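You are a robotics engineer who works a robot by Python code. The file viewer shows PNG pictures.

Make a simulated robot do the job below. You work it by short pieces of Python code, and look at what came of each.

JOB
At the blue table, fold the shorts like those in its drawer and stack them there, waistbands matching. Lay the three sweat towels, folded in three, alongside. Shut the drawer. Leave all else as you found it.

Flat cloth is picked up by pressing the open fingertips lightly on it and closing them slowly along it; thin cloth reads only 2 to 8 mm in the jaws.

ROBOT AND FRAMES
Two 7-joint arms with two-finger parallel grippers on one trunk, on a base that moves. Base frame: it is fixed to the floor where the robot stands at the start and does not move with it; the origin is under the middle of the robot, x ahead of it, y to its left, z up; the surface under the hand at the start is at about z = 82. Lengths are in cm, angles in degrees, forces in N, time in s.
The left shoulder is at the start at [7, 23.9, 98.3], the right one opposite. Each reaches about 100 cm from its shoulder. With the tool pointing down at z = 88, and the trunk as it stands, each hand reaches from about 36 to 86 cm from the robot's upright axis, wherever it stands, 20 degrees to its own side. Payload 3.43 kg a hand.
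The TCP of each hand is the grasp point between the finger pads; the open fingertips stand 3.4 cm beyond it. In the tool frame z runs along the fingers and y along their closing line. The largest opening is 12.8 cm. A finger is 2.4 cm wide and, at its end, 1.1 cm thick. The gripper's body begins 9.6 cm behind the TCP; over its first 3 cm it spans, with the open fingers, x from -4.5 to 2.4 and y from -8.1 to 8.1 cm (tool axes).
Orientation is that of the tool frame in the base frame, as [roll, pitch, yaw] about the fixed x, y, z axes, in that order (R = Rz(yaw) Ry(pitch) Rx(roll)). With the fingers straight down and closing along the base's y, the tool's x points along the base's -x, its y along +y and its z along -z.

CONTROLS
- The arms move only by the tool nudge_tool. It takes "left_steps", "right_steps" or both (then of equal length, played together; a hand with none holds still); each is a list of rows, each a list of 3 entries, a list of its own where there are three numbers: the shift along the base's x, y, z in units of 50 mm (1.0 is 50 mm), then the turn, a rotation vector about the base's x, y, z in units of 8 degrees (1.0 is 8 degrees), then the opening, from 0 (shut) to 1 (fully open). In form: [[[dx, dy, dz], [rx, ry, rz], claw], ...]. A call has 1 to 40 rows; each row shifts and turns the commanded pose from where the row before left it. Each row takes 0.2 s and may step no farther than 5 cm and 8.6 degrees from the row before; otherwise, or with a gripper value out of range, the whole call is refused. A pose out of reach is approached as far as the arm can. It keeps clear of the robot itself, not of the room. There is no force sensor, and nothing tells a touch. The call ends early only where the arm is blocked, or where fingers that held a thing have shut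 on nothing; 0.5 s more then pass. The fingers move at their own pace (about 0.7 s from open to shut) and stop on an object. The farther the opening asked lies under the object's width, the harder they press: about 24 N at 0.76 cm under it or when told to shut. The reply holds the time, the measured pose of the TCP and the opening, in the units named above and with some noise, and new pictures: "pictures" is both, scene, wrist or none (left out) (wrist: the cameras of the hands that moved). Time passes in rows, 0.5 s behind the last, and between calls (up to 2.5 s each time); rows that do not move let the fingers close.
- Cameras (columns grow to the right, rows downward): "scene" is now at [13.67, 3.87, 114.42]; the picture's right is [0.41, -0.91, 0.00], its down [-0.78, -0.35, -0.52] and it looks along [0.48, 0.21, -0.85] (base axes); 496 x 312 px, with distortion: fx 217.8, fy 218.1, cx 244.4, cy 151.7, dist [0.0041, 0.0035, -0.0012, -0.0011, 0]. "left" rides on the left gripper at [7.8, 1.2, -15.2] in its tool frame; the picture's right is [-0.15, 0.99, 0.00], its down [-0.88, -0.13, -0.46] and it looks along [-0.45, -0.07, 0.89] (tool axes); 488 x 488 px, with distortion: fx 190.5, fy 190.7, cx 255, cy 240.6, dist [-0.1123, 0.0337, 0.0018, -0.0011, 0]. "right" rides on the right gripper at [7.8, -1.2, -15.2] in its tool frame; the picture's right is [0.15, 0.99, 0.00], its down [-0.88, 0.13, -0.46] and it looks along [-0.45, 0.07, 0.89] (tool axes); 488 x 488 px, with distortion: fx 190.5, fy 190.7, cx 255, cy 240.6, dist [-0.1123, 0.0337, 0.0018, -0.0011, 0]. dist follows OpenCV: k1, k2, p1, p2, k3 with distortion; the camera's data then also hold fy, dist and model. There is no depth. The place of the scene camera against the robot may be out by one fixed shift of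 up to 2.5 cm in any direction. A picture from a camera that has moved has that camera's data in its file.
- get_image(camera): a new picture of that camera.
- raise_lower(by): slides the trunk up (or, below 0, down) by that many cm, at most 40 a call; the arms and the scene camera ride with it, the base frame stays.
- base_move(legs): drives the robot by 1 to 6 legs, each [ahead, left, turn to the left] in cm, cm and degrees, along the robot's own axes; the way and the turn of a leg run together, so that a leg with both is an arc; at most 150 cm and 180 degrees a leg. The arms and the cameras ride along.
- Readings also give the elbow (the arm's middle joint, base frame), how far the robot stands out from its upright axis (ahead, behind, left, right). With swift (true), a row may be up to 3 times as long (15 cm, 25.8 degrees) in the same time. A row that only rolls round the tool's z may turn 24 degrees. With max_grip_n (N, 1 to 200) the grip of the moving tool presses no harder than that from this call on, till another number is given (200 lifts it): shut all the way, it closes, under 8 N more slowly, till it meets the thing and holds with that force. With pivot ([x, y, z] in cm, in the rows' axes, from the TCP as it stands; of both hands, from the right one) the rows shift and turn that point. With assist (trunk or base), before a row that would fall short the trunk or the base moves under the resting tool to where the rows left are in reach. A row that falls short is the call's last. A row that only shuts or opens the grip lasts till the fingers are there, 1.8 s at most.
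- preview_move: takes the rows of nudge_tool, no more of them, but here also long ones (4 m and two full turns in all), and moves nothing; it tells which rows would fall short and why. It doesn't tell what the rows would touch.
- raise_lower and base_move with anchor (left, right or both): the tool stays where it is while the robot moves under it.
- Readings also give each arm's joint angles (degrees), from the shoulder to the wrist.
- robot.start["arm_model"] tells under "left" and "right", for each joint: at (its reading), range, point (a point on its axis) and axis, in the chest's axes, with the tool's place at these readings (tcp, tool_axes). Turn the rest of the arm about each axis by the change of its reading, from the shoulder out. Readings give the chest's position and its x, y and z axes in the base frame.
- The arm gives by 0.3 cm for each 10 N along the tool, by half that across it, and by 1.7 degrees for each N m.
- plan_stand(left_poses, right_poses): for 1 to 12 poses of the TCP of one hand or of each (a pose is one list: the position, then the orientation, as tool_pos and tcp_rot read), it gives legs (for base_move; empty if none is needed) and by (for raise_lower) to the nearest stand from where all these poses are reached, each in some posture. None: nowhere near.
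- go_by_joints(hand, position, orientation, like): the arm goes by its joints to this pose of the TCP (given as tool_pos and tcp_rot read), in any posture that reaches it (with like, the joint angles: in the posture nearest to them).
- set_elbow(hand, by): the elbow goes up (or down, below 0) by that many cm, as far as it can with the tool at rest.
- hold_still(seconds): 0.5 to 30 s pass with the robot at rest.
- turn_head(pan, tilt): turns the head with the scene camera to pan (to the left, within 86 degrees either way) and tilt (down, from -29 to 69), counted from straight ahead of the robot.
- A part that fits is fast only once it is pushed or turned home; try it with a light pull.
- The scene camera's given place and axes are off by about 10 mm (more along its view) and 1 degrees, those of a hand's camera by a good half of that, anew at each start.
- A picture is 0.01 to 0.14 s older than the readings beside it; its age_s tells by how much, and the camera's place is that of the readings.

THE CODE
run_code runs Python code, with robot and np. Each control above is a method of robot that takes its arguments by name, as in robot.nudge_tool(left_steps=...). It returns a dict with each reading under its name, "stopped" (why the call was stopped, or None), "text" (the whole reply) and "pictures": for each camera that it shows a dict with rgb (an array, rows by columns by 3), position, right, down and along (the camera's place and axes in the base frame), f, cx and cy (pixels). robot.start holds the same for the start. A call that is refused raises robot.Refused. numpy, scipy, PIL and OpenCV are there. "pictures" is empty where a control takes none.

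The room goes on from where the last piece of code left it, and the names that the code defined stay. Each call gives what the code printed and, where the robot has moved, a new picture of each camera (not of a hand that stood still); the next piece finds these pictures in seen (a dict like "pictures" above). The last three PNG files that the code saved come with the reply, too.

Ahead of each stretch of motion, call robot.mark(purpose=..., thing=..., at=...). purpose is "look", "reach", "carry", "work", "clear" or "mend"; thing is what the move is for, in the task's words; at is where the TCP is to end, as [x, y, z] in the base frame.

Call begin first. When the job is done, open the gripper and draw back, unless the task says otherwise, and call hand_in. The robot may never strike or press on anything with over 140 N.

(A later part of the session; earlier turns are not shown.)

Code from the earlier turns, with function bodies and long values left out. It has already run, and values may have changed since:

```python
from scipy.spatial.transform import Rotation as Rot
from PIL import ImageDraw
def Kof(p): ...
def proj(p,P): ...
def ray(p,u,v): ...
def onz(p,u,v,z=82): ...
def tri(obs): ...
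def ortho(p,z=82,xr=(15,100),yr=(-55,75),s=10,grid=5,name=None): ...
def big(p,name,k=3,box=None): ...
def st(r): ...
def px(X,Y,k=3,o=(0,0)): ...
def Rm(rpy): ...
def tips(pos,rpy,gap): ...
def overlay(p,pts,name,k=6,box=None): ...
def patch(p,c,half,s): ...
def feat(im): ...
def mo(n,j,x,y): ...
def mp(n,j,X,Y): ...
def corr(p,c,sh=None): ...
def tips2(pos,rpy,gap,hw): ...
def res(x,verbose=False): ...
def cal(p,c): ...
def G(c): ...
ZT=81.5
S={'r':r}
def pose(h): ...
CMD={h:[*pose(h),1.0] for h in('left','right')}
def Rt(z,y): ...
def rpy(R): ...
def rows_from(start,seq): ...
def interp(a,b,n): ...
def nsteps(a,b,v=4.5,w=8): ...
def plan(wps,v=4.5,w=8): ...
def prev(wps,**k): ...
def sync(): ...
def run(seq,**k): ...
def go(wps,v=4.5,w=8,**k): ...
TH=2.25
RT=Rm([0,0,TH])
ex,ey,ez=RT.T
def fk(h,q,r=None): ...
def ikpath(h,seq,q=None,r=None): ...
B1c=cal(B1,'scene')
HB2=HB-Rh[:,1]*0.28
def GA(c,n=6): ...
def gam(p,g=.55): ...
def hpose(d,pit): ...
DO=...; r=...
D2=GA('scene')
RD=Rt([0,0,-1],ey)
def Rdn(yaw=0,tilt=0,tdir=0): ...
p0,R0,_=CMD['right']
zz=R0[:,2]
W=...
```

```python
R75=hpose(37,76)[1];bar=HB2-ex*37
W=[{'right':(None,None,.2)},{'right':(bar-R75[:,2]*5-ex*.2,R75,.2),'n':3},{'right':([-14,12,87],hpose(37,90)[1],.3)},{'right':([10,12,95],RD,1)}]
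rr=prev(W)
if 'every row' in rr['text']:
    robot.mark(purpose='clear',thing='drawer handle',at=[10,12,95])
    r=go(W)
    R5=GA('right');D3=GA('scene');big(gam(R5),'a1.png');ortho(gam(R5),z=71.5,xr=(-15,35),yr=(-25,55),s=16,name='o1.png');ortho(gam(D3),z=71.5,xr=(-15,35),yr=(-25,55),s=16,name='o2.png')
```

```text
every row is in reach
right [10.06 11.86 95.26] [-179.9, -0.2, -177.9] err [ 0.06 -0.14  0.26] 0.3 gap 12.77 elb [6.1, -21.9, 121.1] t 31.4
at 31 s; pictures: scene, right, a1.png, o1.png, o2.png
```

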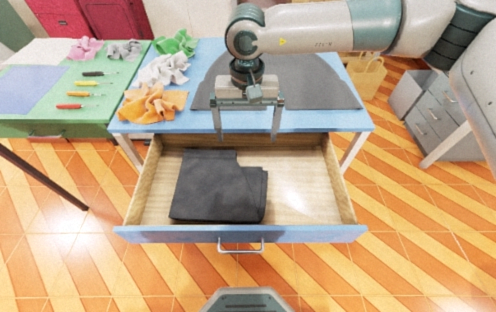

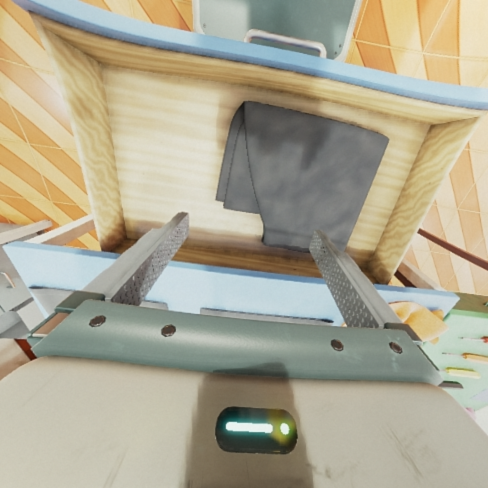

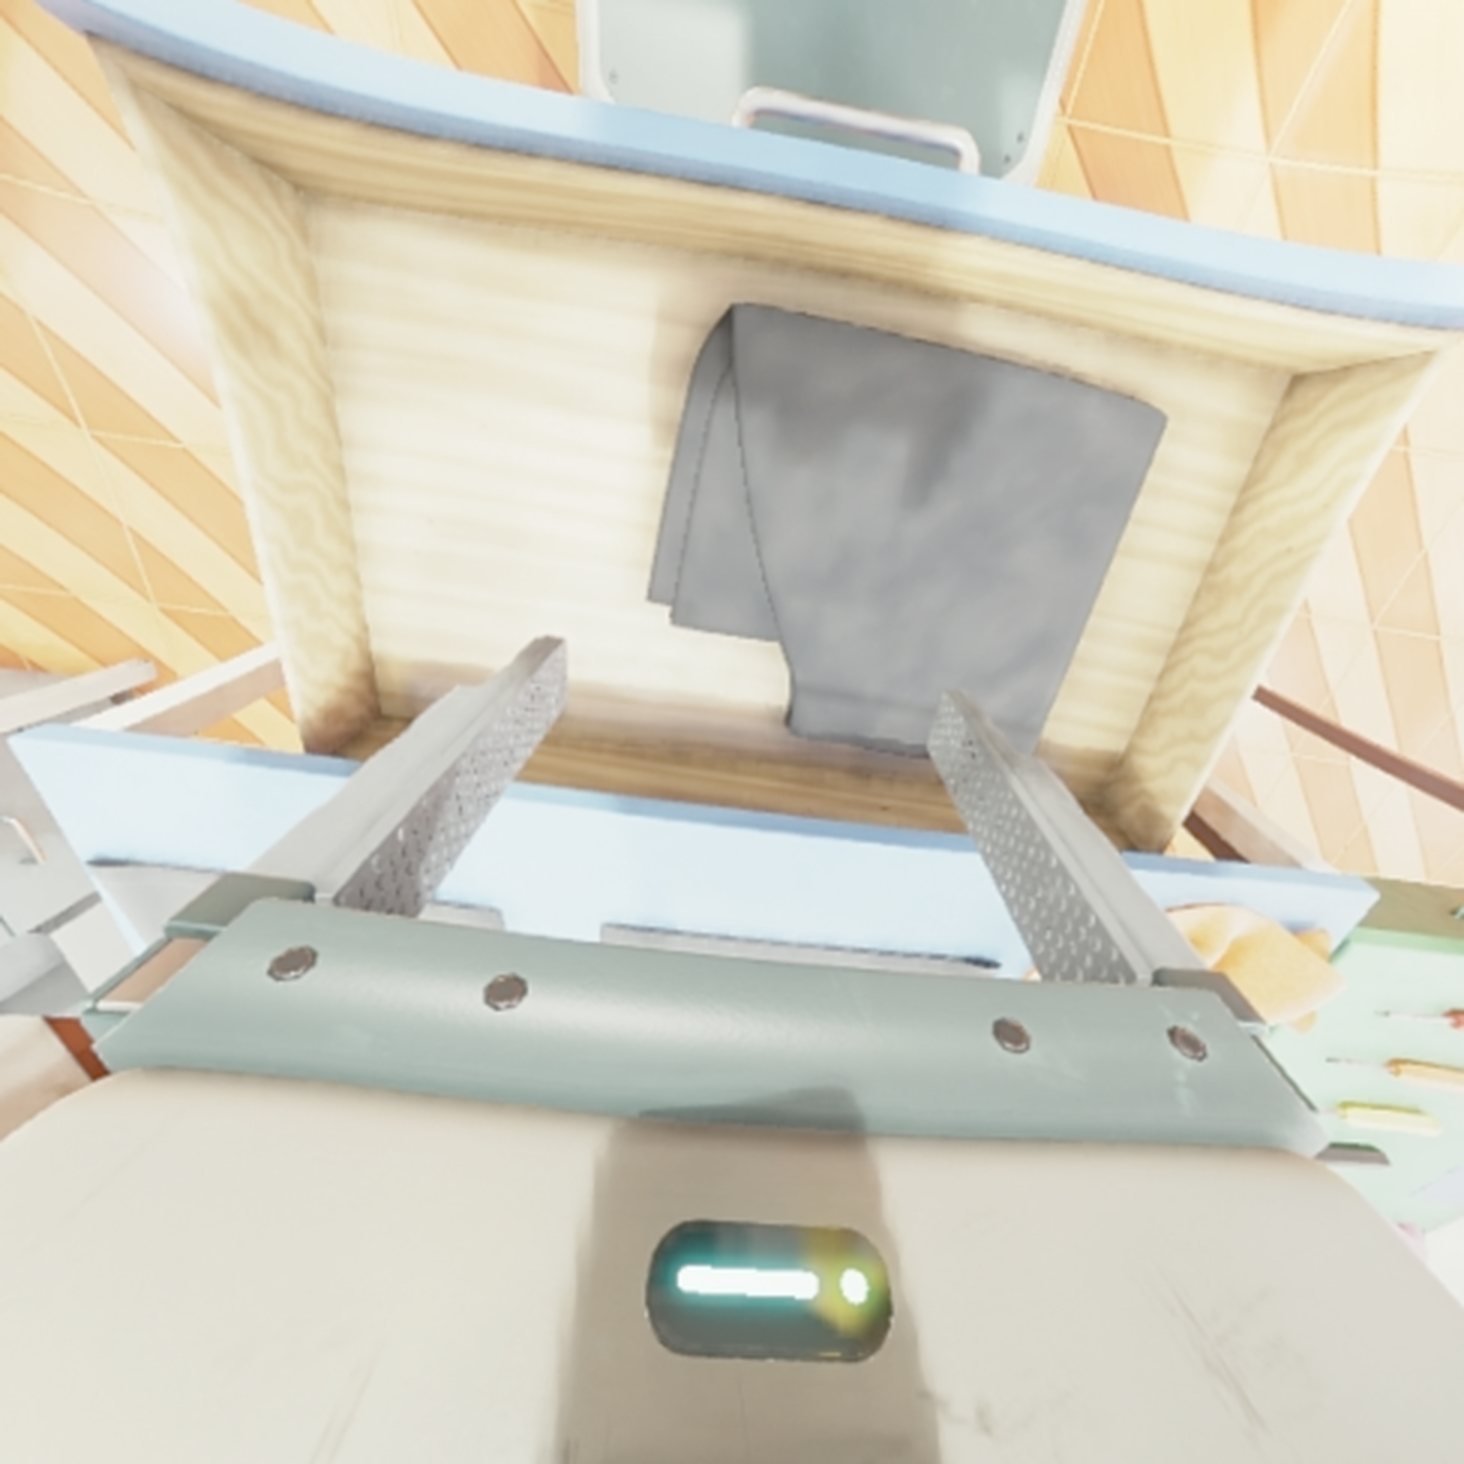

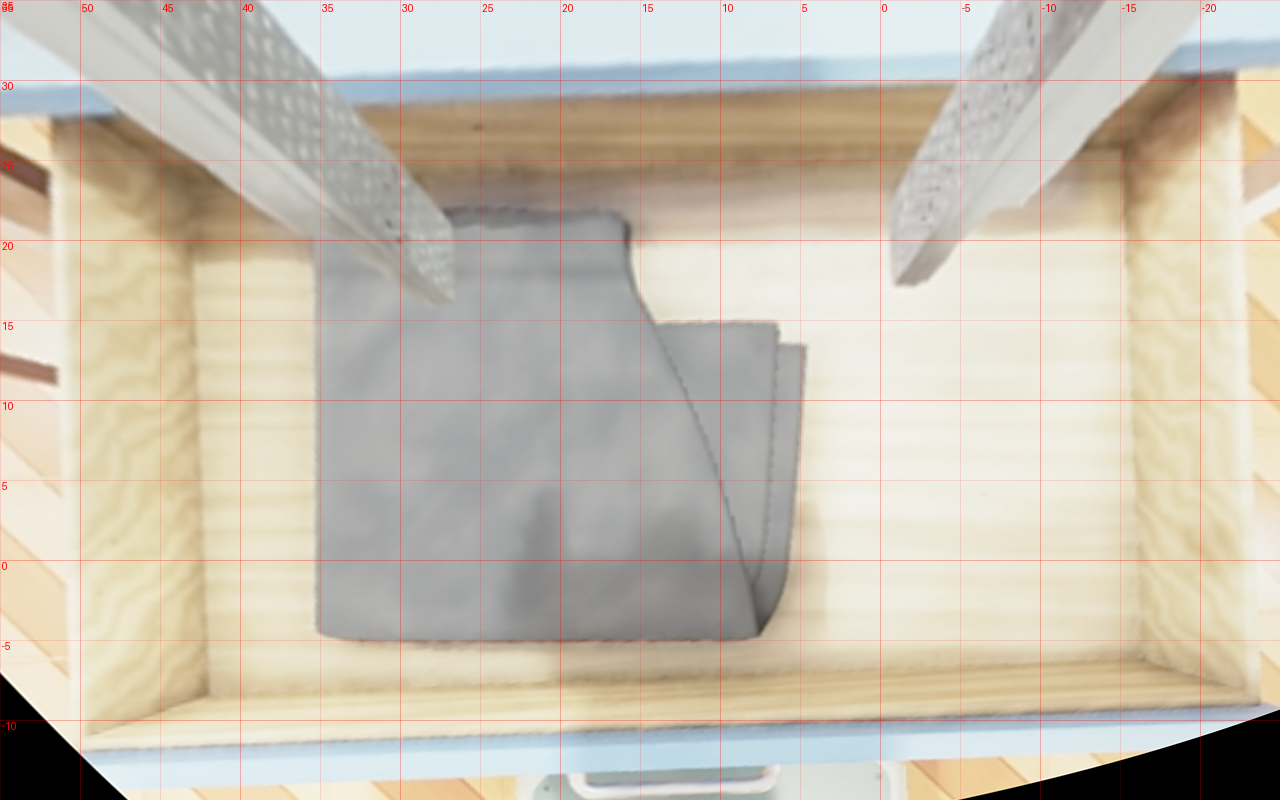

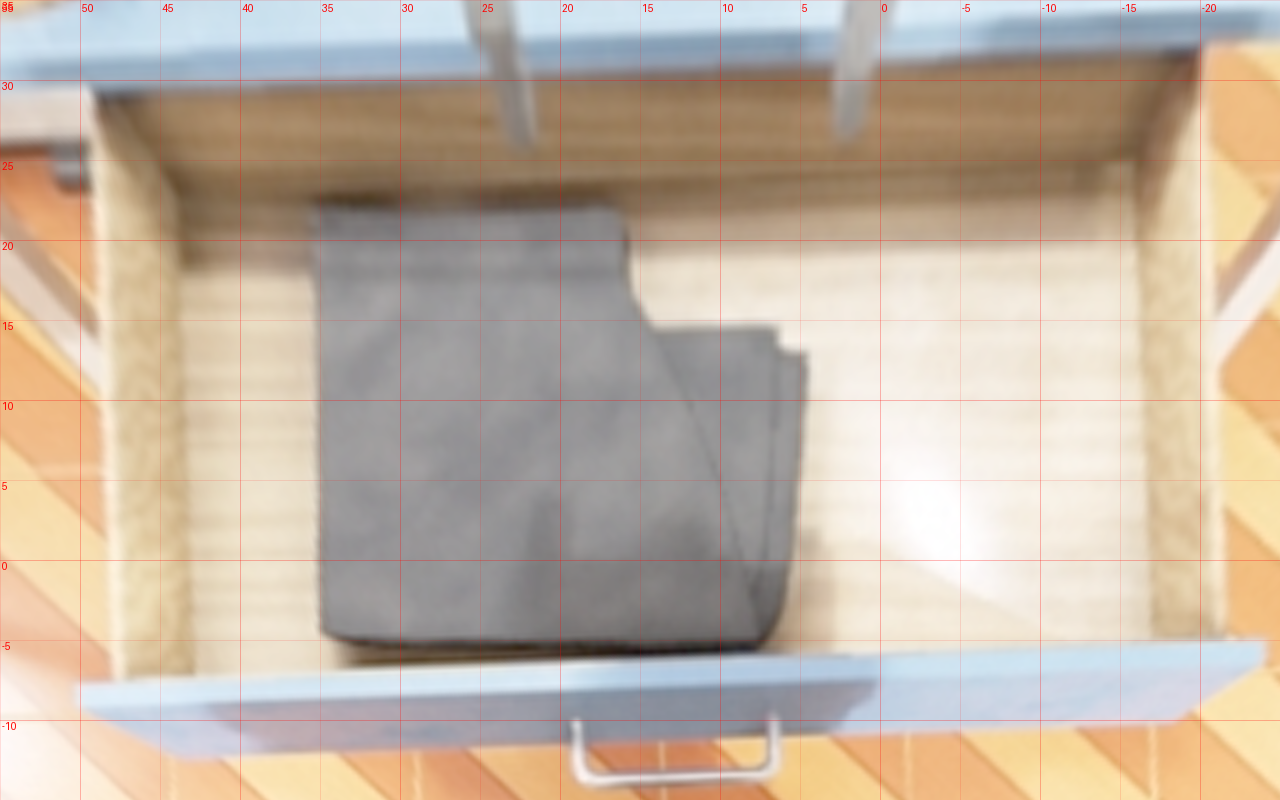

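```python
def op(p,X,Y,xr,yr,s,z): return (p,*proj(p,(xr[1]-Y/s,yr[1]-X/s,z))[0])
kw=dict(xr=(-15,35),yr=(-25,55),s=16,z=71.5)
for n,a_,b_ in[('hem top',(779,323),(779,327)),('hem low',(807,345),(808,352)),('waist R',(620,211),(620,206)),('fold L',(317,633),(320,632)),('fold R',(758,637),(760,640)),('floor BR',(1122,150),(1133,160)),('top front L',(78,752),(90,683))]:
    print(n,tri([op(R5,*a_,**kw),op(D3,*b_,**kw)]))
L5=GA('left');ortho(gam(L5),z=71.5,xr=(-15,35),yr=(-25,55),s=16,name='o1.png')
for z in(68.5,69,69.5): print(z,[onz(R5,*px(X,Y),z) for X,Y in[(301,192),(1294,376),(381,715)]],onz(D3,*op(D3,1133,160,**kw)[1:],z),onz(D3,*op(D3,190,650,**kw)[1:],z))
q=dict(R5);a_=R5['rgb'].astype(float);q['rgb']=np.clip((a_-40)*2.2,0,255).astype(np.uint8);big(q,'a1.png',7,(200,85,400,270))
```

```text
hem top (array([15.03,  6.25, 70.8 ]), [array([ 0.1, -0. ]), array([0.1, 0. ])])
hem low (array([13.78,  4.37, 70.29]), [array([ 0., -0.]), array([0., 0.])])
waist R (array([21.28, 16.13, 72.54]), [array([0.1, 0. ]), array([0.1, 0. ])])
fold L (array([-4.55, 34.98, 71.71]), [array([-0.3, -0.2]), array([-0.2, -0.1])])
fold R (array([-4.88,  7.54, 71.15]), [array([-0.3, -0.1]), array([-0.2,  0. ])])
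floor BR (array([ 27.23, -16.92,  68.85]), [array([ 0. , -0.1]), array([ 0., -0.])])
top front L (array([-9.85, 45.44, 76.85]), [array([4.7, 2.1]), array([2. , 1.6])])
68.5 [array([ -6.72, -18.37,  68.5 ]), array([-9.24, 44.51, 68.5 ]), array([ 27.62, -17.2 ,  68.5 ])] [ 27.51 -17.05  68.5 ] [-4.55 44.64 68.5 ]
69 [array([ -6.61, -18.02,  69.  ]), array([-9.1, 44.1, 69. ]), array([ 27.32, -16.86,  69.  ])] [ 27.09 -16.84  69.  ] [-4.73 44.39 69.  ]
69.5 [array([ -6.5 , -17.66,  69.5 ]), array([-8.96, 43.69, 69.5 ]), array([ 27.01, -16.52,  69.5 ])] [ 26.67 -16.64  69.5 ] [-4.91 44.14 69.5 ]
at 31 s; pictures: o1.png, a1.png
```

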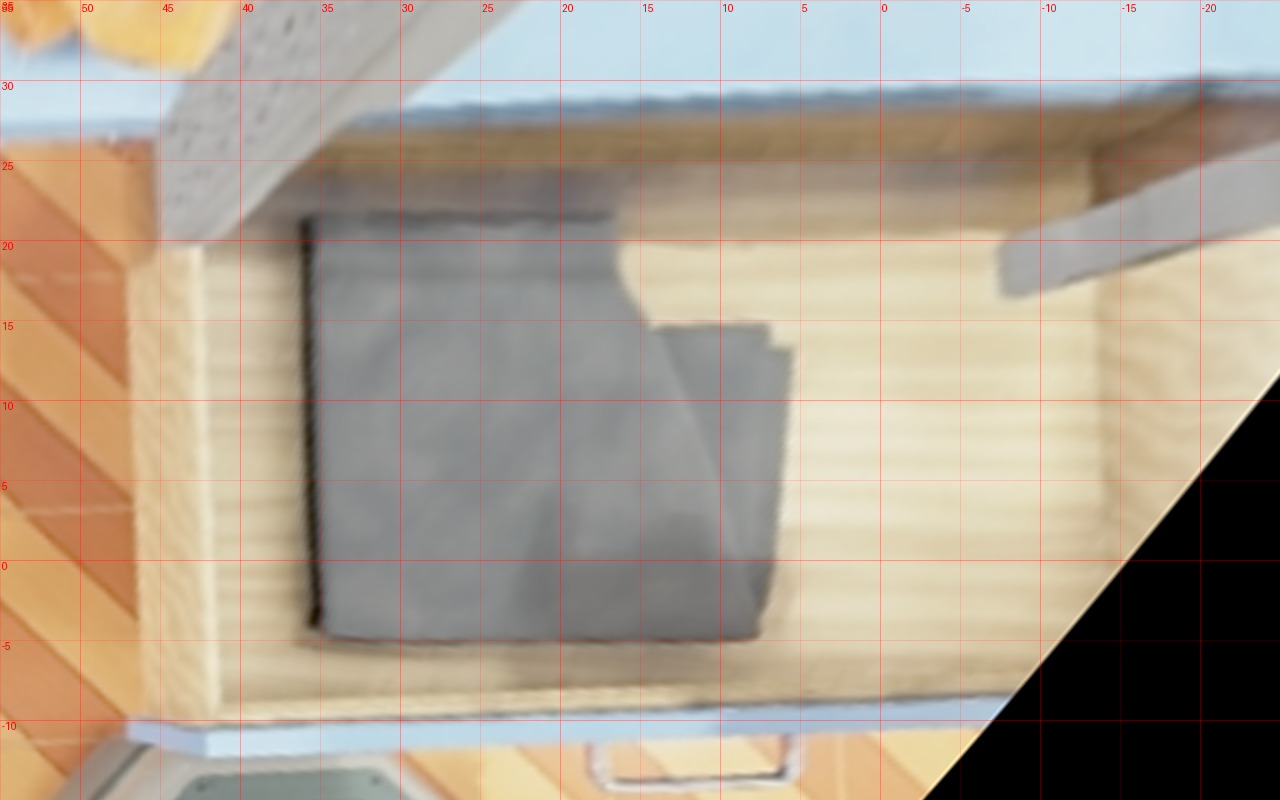

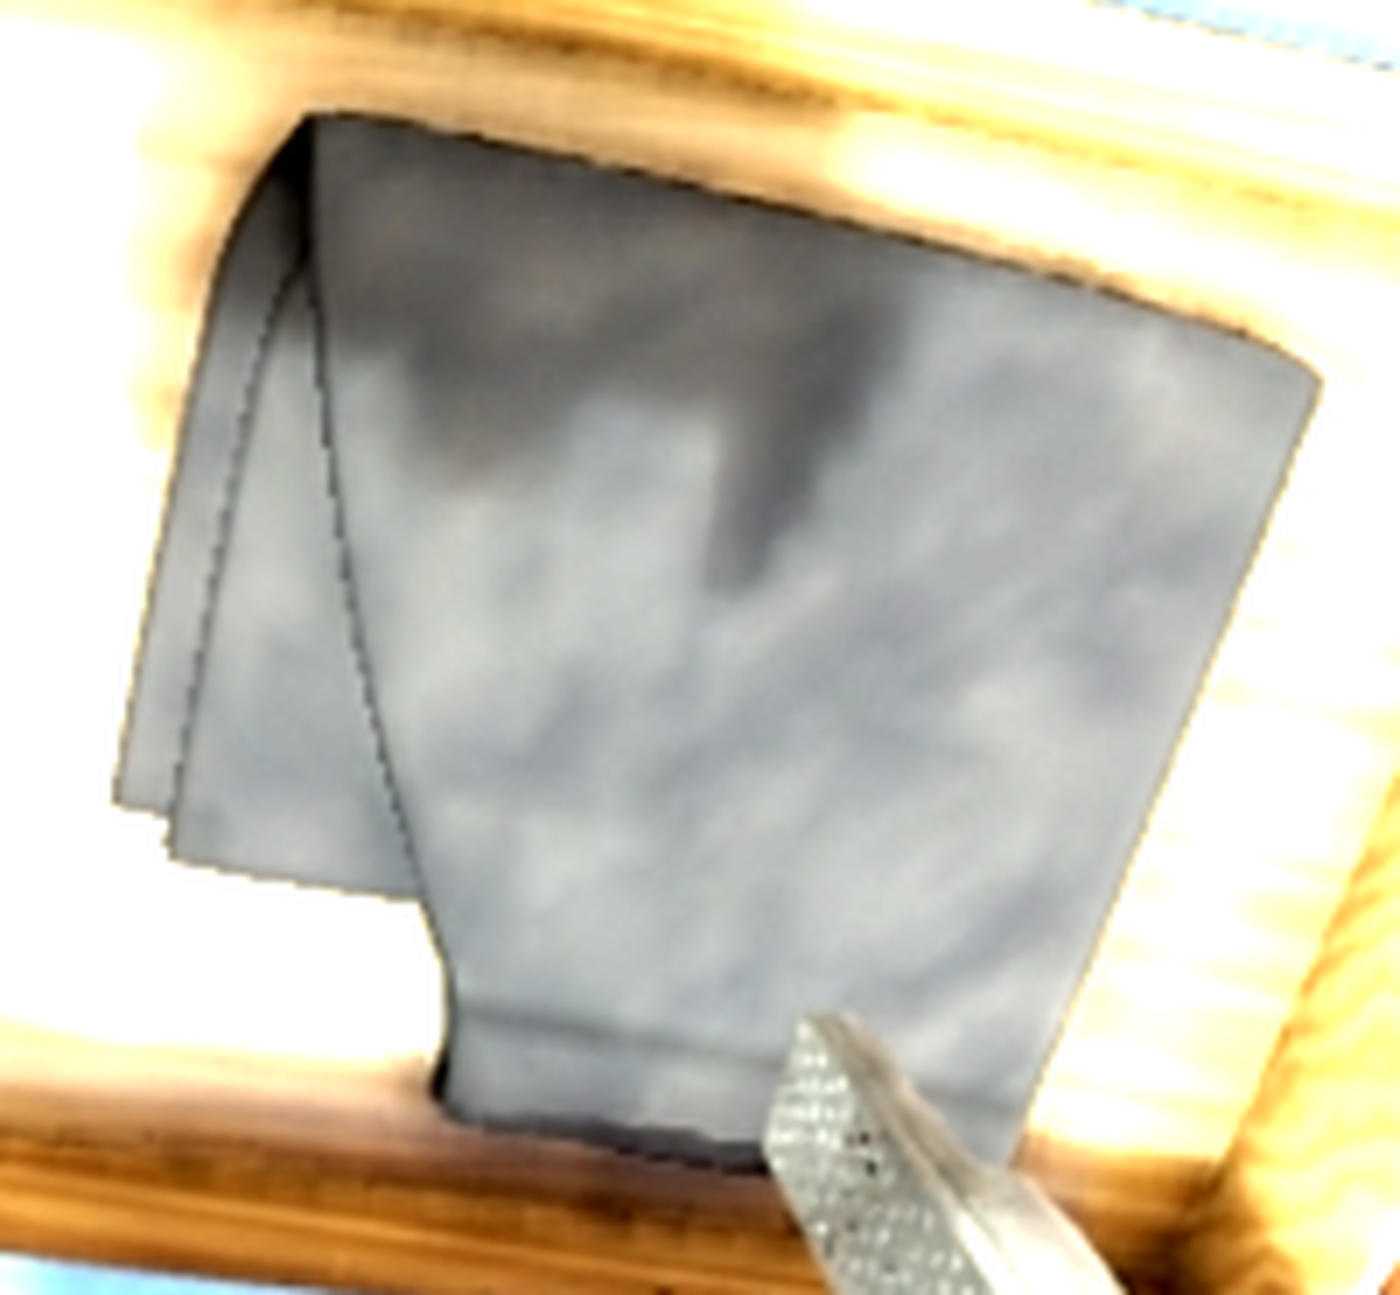

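```python
def T(u,v,z=0): return ex*u+ey*v+ez*z
def UV(P): return np.round(RT.T@np.array(P,float),2)
def basepose():
    r=S['r'];x,y,h=r['robot x, y, heading'];return np.array([x,y]),h
def legs_to(wps):
    p,h=basepose();out=[]
    for x,y,h2 in wps:
        d=Rm([0,0,-h])[:2,:2]@(np.array([x,y])-p);t=np.radians(h2-h)
        V=np.eye(2) if abs(t)<1e-4 else np.array([[np.sin(t),-(1-np.cos(t))],[1-np.cos(t),np.sin(t)]])/t
        w=np.linalg.solve(V,d);out.append([round(w[0],2),round(w[1],2),round(h2-h,2)]);p=np.array([x,y]);h=h2
    return out
def drive(wps,**k):
    L=legs_to(wps);r=robot.base_move(legs=L,**k);S['r']=r;sync();st(r)
    if r['stopped']: print(r['text'])
    return r
def orthoT(p,z=ZT,ur=(15,100),vr=(-45,70),s=10,grid=5,name=None,pts=None):
    q=dict(p)
    for k in('position','right','down','along'): q[k]=RT.T@p[k]
    I=ortho(q,z,ur,vr,s,grid)
    if pts is not None:
        D=ImageDraw.Draw(I)
        for i,P in enumerate(pts):
            X=(vr[1]-P[1])*s;Y=(ur[1]-P[0])*s;D.ellipse([X-3,Y-3,X+3,Y+3],fill='blue');D.text((X+5,Y-5),str(i),fill='blue')
    if name: I.save(name)
    return I
P3=T(57,-48)
robot.mark(purpose='reach',thing='shorts',at=T(57,6,95).tolist())
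r=drive([(-15,-52,10),(50,-70,70),(P3[0],P3[1],92.25)])
E1=GA('scene');orthoT(E1,name='o1.png');print(r['left_joint angles'],r['right_joint angles'])
```

```text
stopped: None | clock: 41.0 | left_tool_pos: [0.91, 1.73, 115.05] | left_tcp_rot: [-179.9, -0.1, -87.5] | left_finger_gap: 12.79 | right_tool_pos: [57.65, 8.45, 95.27] | right_tcp_rot: [-179.9, 0.0, -88.3] | right_finger_gap: 12.77 | robot x, y, heading: [58.98, -45.91, 92.4] | chest position: [58.85, -45.19, 117.65]
[146.4, 71.4, -129.2, 94.5, 107.0, -103.9, 19.4] [95.0, 18.4, -94.2, 105.5, -86.3, 86.2, -92.5]
at 41 s; pictures: scene, right, left, o1.png
```

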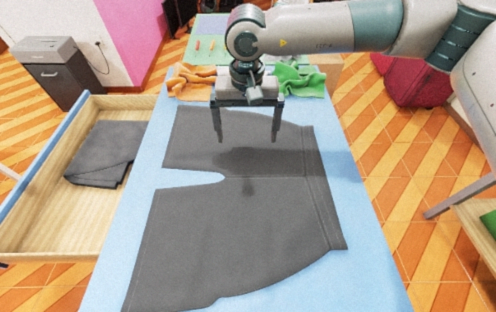

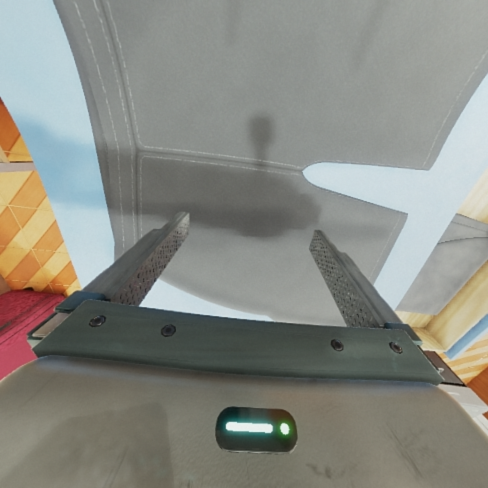

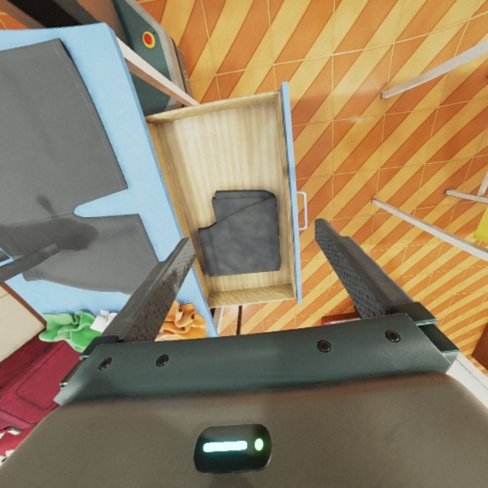

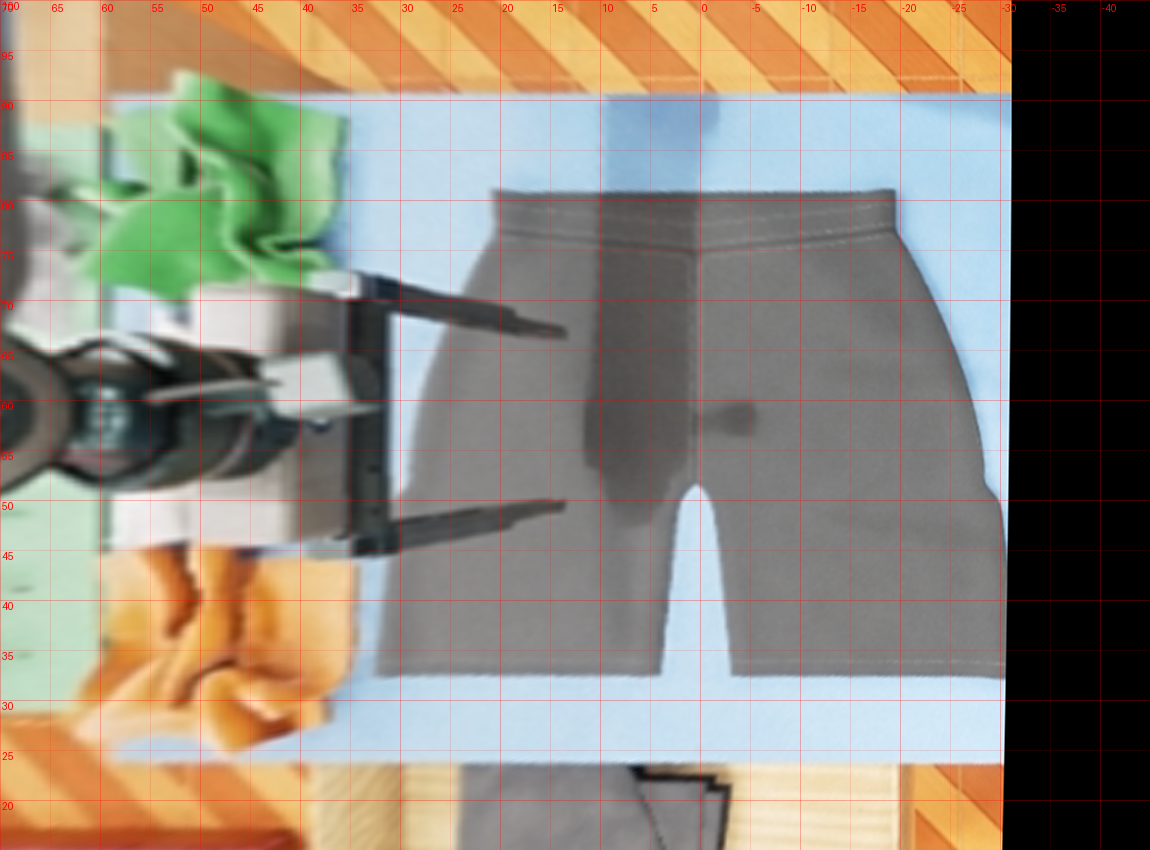

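```python
RL=Rdn(0);RR=Rdn(179.99)
g5=5/12.8
W=[{'left':(T(36.3,28.3,90),RL,g5),'right':(T(78,17,90),RR,g5)}]
rr=prev(W+[{'left':(T(36.3,28.3,84.7),RL,g5),'right':(T(78,17,84.7),RR,g5)}])
sq=plan(W)
for h in sq: print([ (np.round(q).tolist(),round(e,1)) for q,e,_ in ikpath(h,sq[h])][::4])
if 'every row' in rr['text']:
    robot.mark(purpose='reach',thing='shorts',at=T(36.3,28.3,84.8).tolist())
    r=go(W);print(r['left_joint angles'],r['right_joint angles'],r['chest position'])
    Lp=GA('left',3);Rp=GA('right',3)
    orthoT(Lp,82,(22,52),(10,45),25,5,'o1.png');orthoT(Rp,82,(62,92),(0,35),25,5,'o2.png')
```

```text
right hand would fall short: row 9, 10, 11, 12 (row 9: joint 7 at its end (1 is at the shoulder); short by 2.0 cm and 8.0 degrees; another posture of the arm reaches the last pose; with assist the robot looks for a place from which the rows are in reach)
[([140.0, 69.0, -126.0, 95.0, 107.0, -99.0, 15.0], np.float64(0.0)), ([119.0, 55.0, -117.0, 94.0, 106.0, -86.0, -4.0], np.float64(0.0)), ([104.0, 38.0, -111.0, 81.0, 103.0, -80.0, -28.0], np.float64(0.0))]
[([95.0, 20.0, -95.0, 104.0, -87.0, 86.0, -103.0], np.float64(0.0)), ([94.0, 27.0, -97.0, 102.0, -88.0, 84.0, -142.0], np.float64(0.0)), ([92.0, 33.0, -97.0, 98.0, -89.0, 84.0, -172.0], np.float64(3.8))]
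at 41 s; pictures: scene
```

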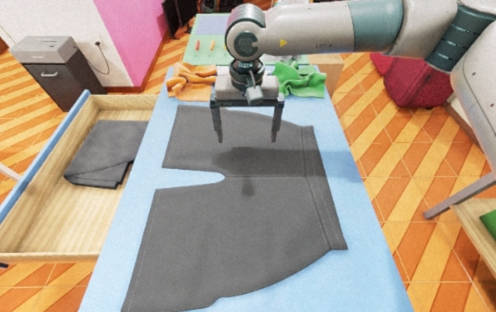

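```python
RR=Rdn(0)
W=[{'left':(T(36.3,28.3,90),RL,g5),'right':(T(78,17,90),RR,g5)}]
rr=prev(W+[{'left':(T(36.3,28.3,84.7),RL,g5),'right':(T(78,17,84.7),RR,g5)}])
if 'every row' in rr['text']:
    robot.mark(purpose='reach',thing='shorts',at=T(36.3,28.3,84.8).tolist())
    r=go(W);print(r['left_joint angles'],r['right_joint angles'],r['chest position'])
    Lp=GA('left',3);Rp=GA('right',3)
    orthoT(Lp,82,(22,52),(10,45),25,5,'o1.png');orthoT(Rp,82,(62,92),(0,35),25,5,'o2.png')
```

```text
every row is in reach
left [35.2  29.65 90.13] [179.8, 0.1, -177.9] err [ 0.04 -0.05  0.13] 0.3 gap 4.99 elb [19.2, 0.3, 122.1] t 44.9
right [77.38 20.14 89.91] [-180.0, 0.1, -177.5] err [ 0.11  0.09 -0.09] 0.3 gap 4.99 elb [104.3, -0.4, 118.3] t 44.9
[97.1, 23.0, -113.5, 63.4, 105.3, -74.3, -53.2] [90.6, 36.7, -98.0, 93.4, -90.2, 82.3, -33.5] [59.08, -44.99, 118.35]
at 45 s; pictures: scene, right, left, o1.png, o2.png
```

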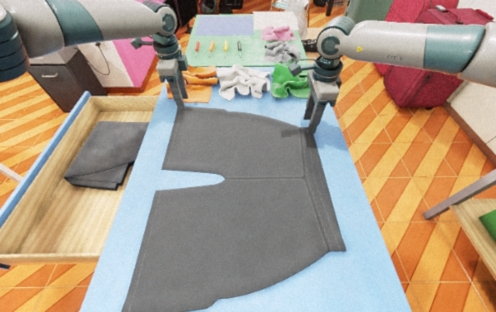

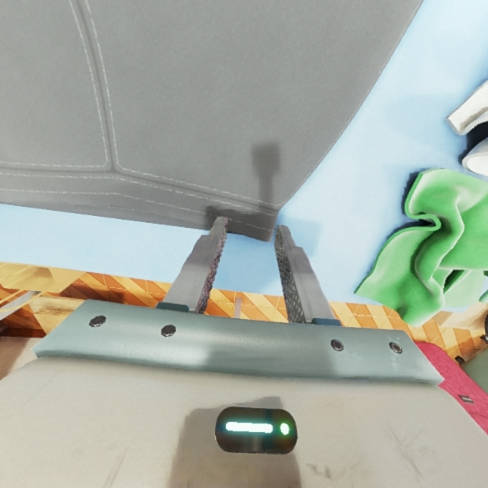

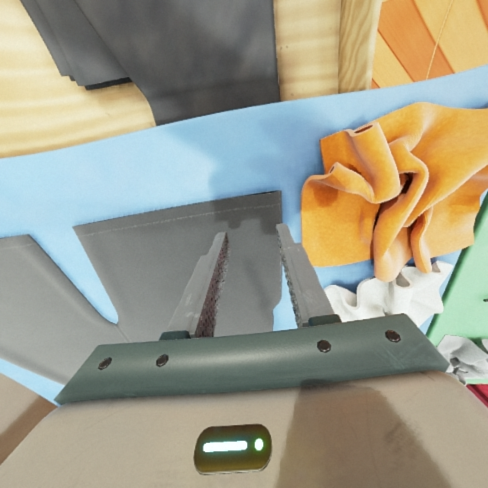

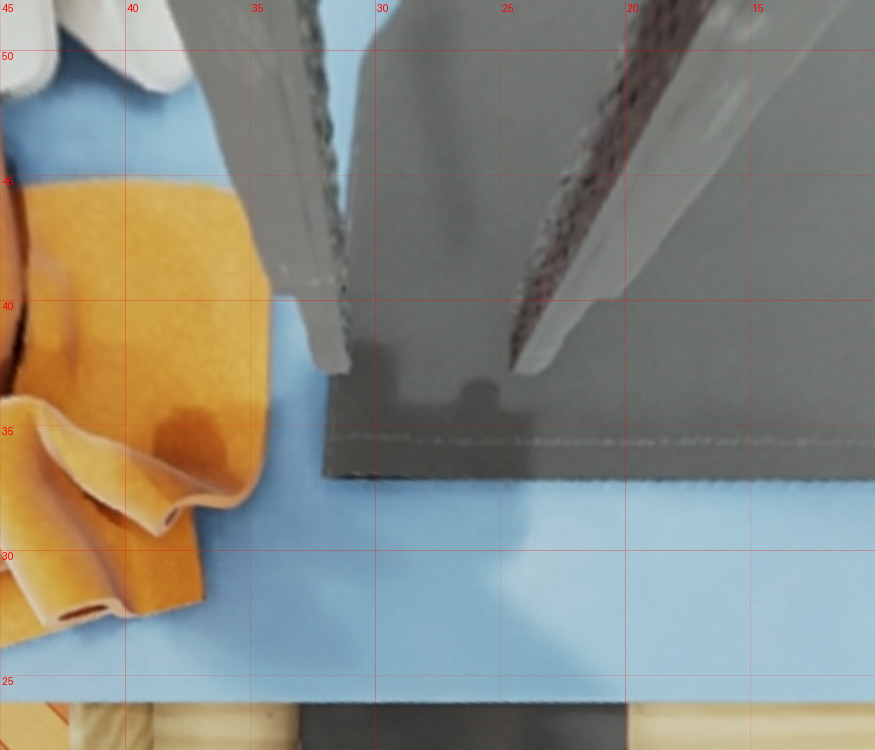

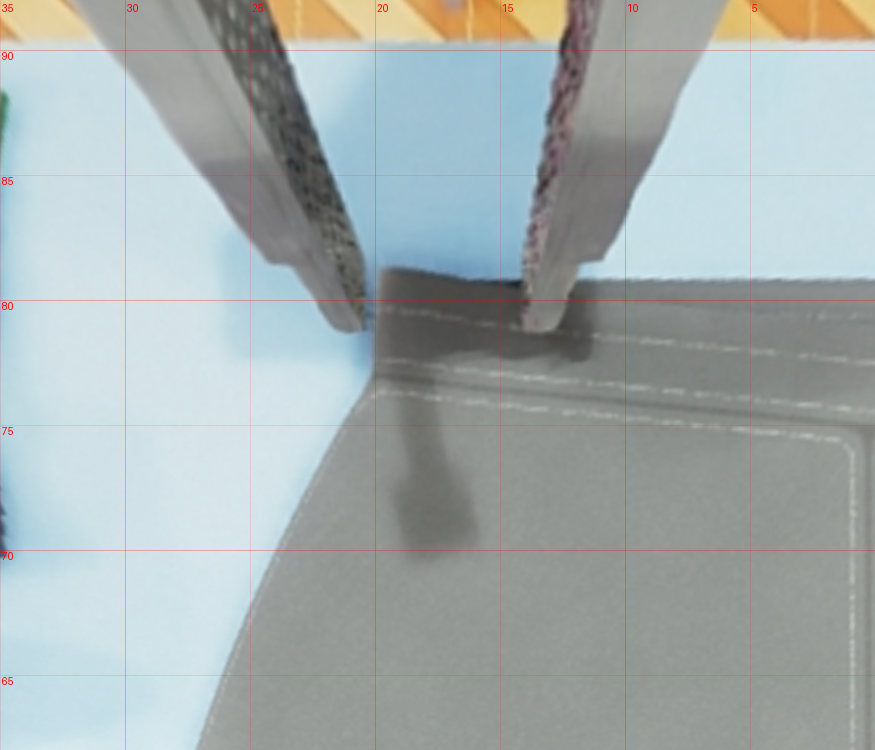

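```python
A_L=np.array([36.3,28.4]);A_R=np.array([78,16.7])
r=go([{'left':(T(*A_L,85.6),None,None),'right':(T(*A_R,85.7),None,None),'v':2},{'left':(T(*A_L,84.65),None,None),'right':(T(*A_R,84.8),None,None),'v':.5}])
big(G('left'),'a1.png',6,(170,170,340,300));big(G('right'),'a2.png',6,(170,170,340,300))
```

```text
left [35.21 29.72 85.64] [179.9, 0.1, -177.9] err [ 0.05 -0.08  0.99] 0.2 gap 4.99 elb [20.2, 0.8, 119.2] t 46.3
right [77.37 19.81 85.71] [179.9, 0.0, -177.6] err [0.09 0.06 0.91] 0.2 gap 4.99 elb [103.9, -0.3, 115.8] t 46.3
at 46 s; pictures: scene, right, left, a1.png, a2.png
```

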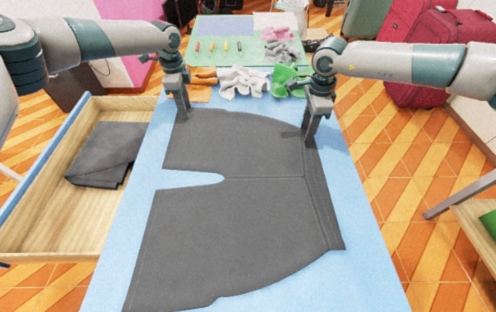

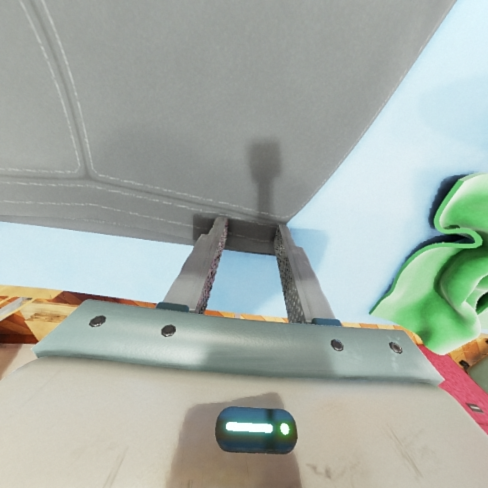

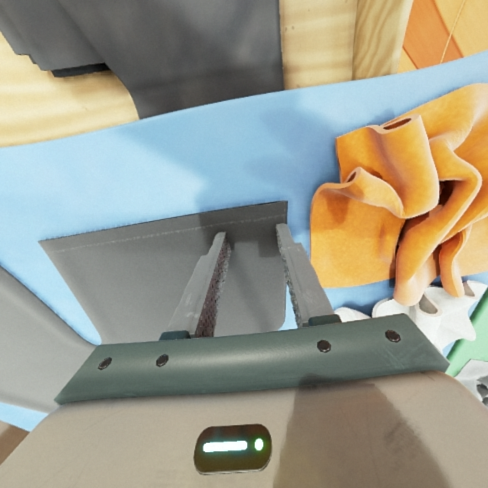

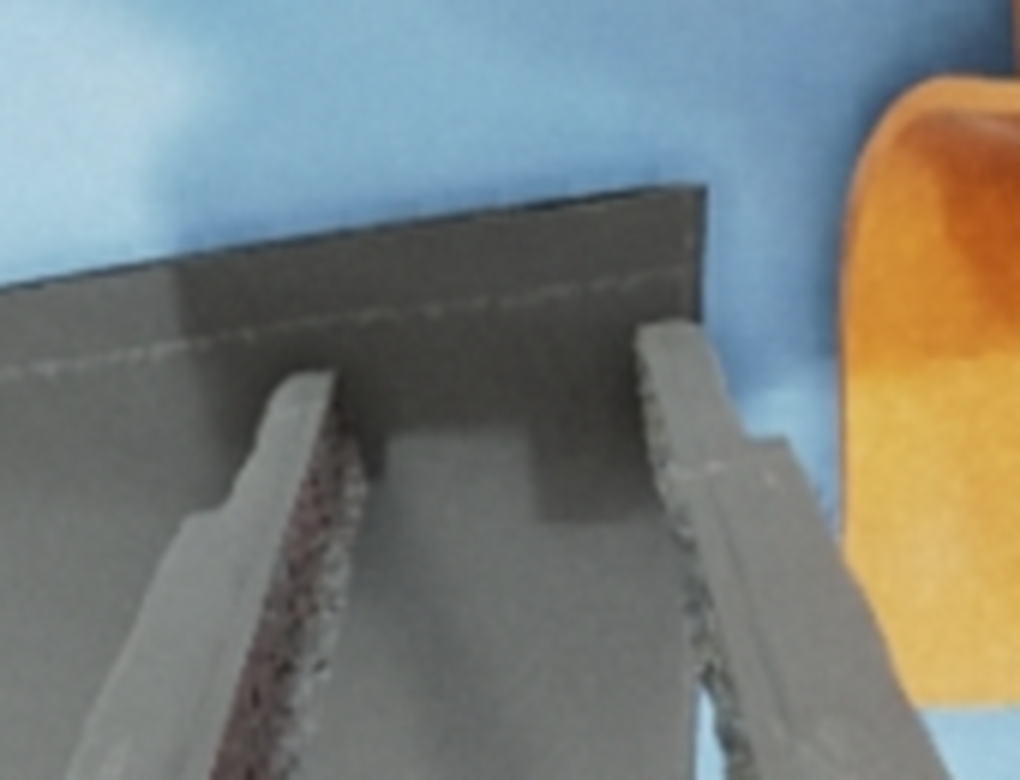

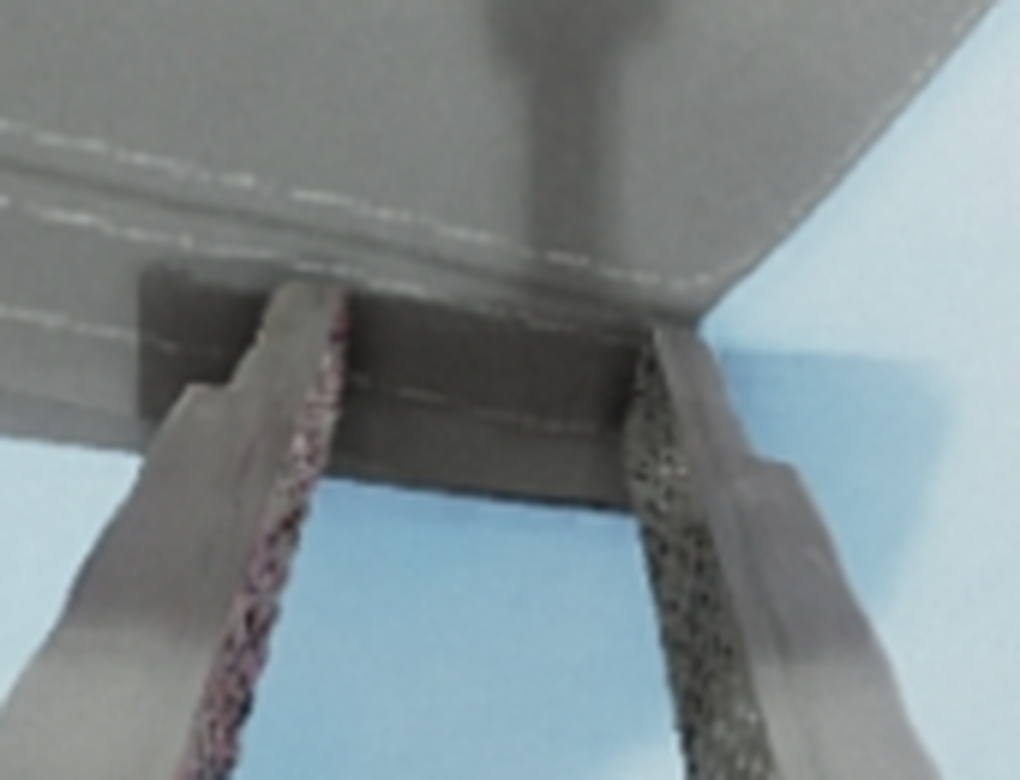

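```python
robot.mark(purpose='reach',thing='shorts',at=T(36.3,26.2,85.4).tolist())
r=go([{'left':(T(*A_L,85.3),None,None),'right':(T(*A_R,85.45),None,None)},
      {'left':(T(36.3,26.1,85.3),None,0),'right':(T(78,14.4,85.45),None,0),'n':9},{'n':2}])
big(G('left'),'a1.png',6,(170,170,340,300));big(G('right'),'a2.png',6,(170,170,340,300))
```

```text
left [35.42 27.49 85.71] [179.7, 0.1, -178.0] err [ 0.17 -0.02  0.41] 0.4 gap 0.99 elb [18.0, -0.1, 120.1] t 48.7
right [77.36 17.58 85.81] [179.5, -0.3, -177.6] err [-0.01  0.13  0.36] 0.6 gap 0.73 elb [105.4, -1.2, 115.9] t 48.7
at 49 s; pictures: scene, right, left, a1.png, a2.png
```

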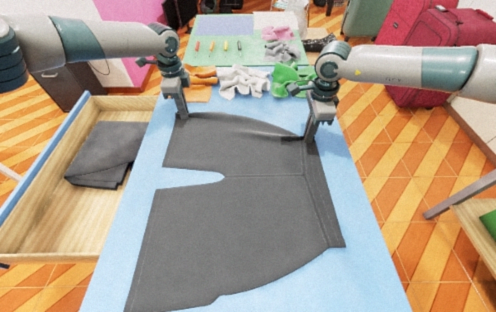

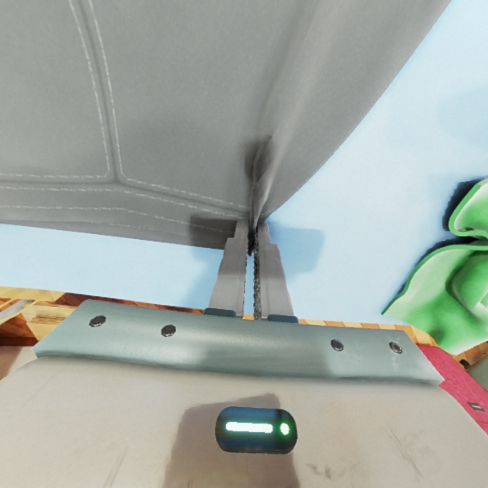

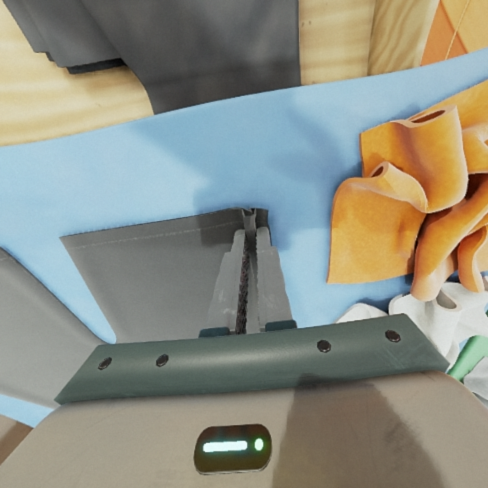

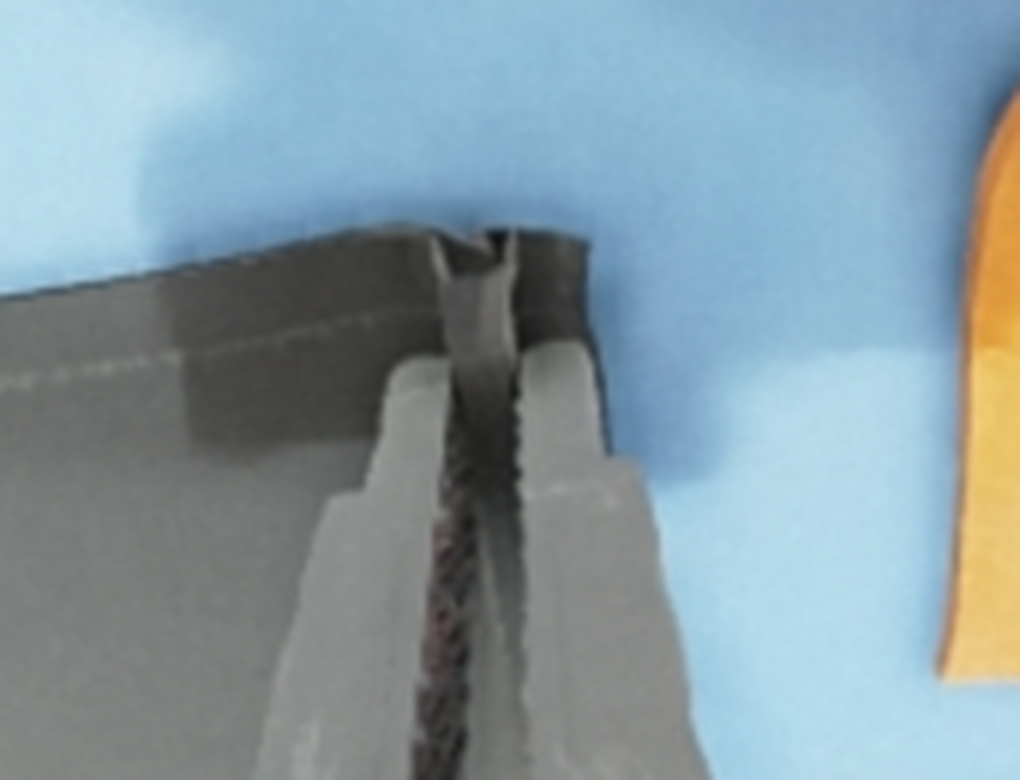

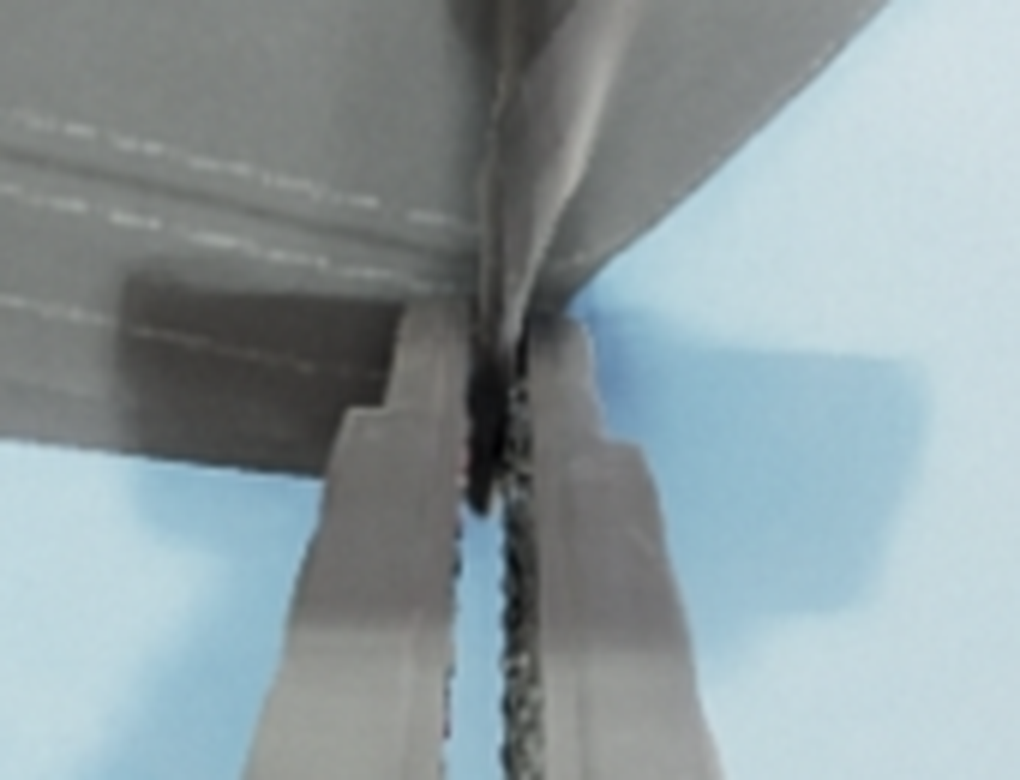

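```python
E2=GA('scene',3)
def tipto(u,v,z,R): return T(u,v,z)-R[:,2]*3.4
cL,rL,cR,rR=0.5,25.4,1.0,13.3
def arcwp(phi,tilt,k=.95):
    f=np.radians(phi);Rq=Rdn(0,tilt,90)
    return {'left':(tipto(36.3,cL+rL*np.cos(f),82.4+k*rL*np.sin(f),Rq),Rq,0),'right':(tipto(78,cR+rR*np.cos(f),82.4+k*rR*np.sin(f),Rq),Rq,0)}
W=[arcwp(f,max(0,f-40)*.4) for f in(3,8,15,23,31,39,47,55,63,71,79,85,90)]
rr=prev(W)
if 'every row' in rr['text']:
    robot.mark(purpose='work',thing='shorts',at=W[-1]['left'][0].tolist())
    r=go(W)
E3=GA('scene',3);big(E3,'a1.png');orthoT(E2,82,name='o1.png')
```

```text
every row is in reach
left [ 36.36   0.76 109.81] [159.9, 0.0, -177.9] err [ 0.06 -0.    0.09] 0.2 gap 0.31 elb [4.3, -16.2, 137.5] t 52.0
right [77.97  3.   98.18] [159.6, -0.2, -177.5] err [ 0.02  0.1  -0.05] 0.5 gap 0.65 elb [112.2, -6.6, 122.4] t 52.0
at 52 s; pictures: scene, right, left, a1.png, o1.png
```

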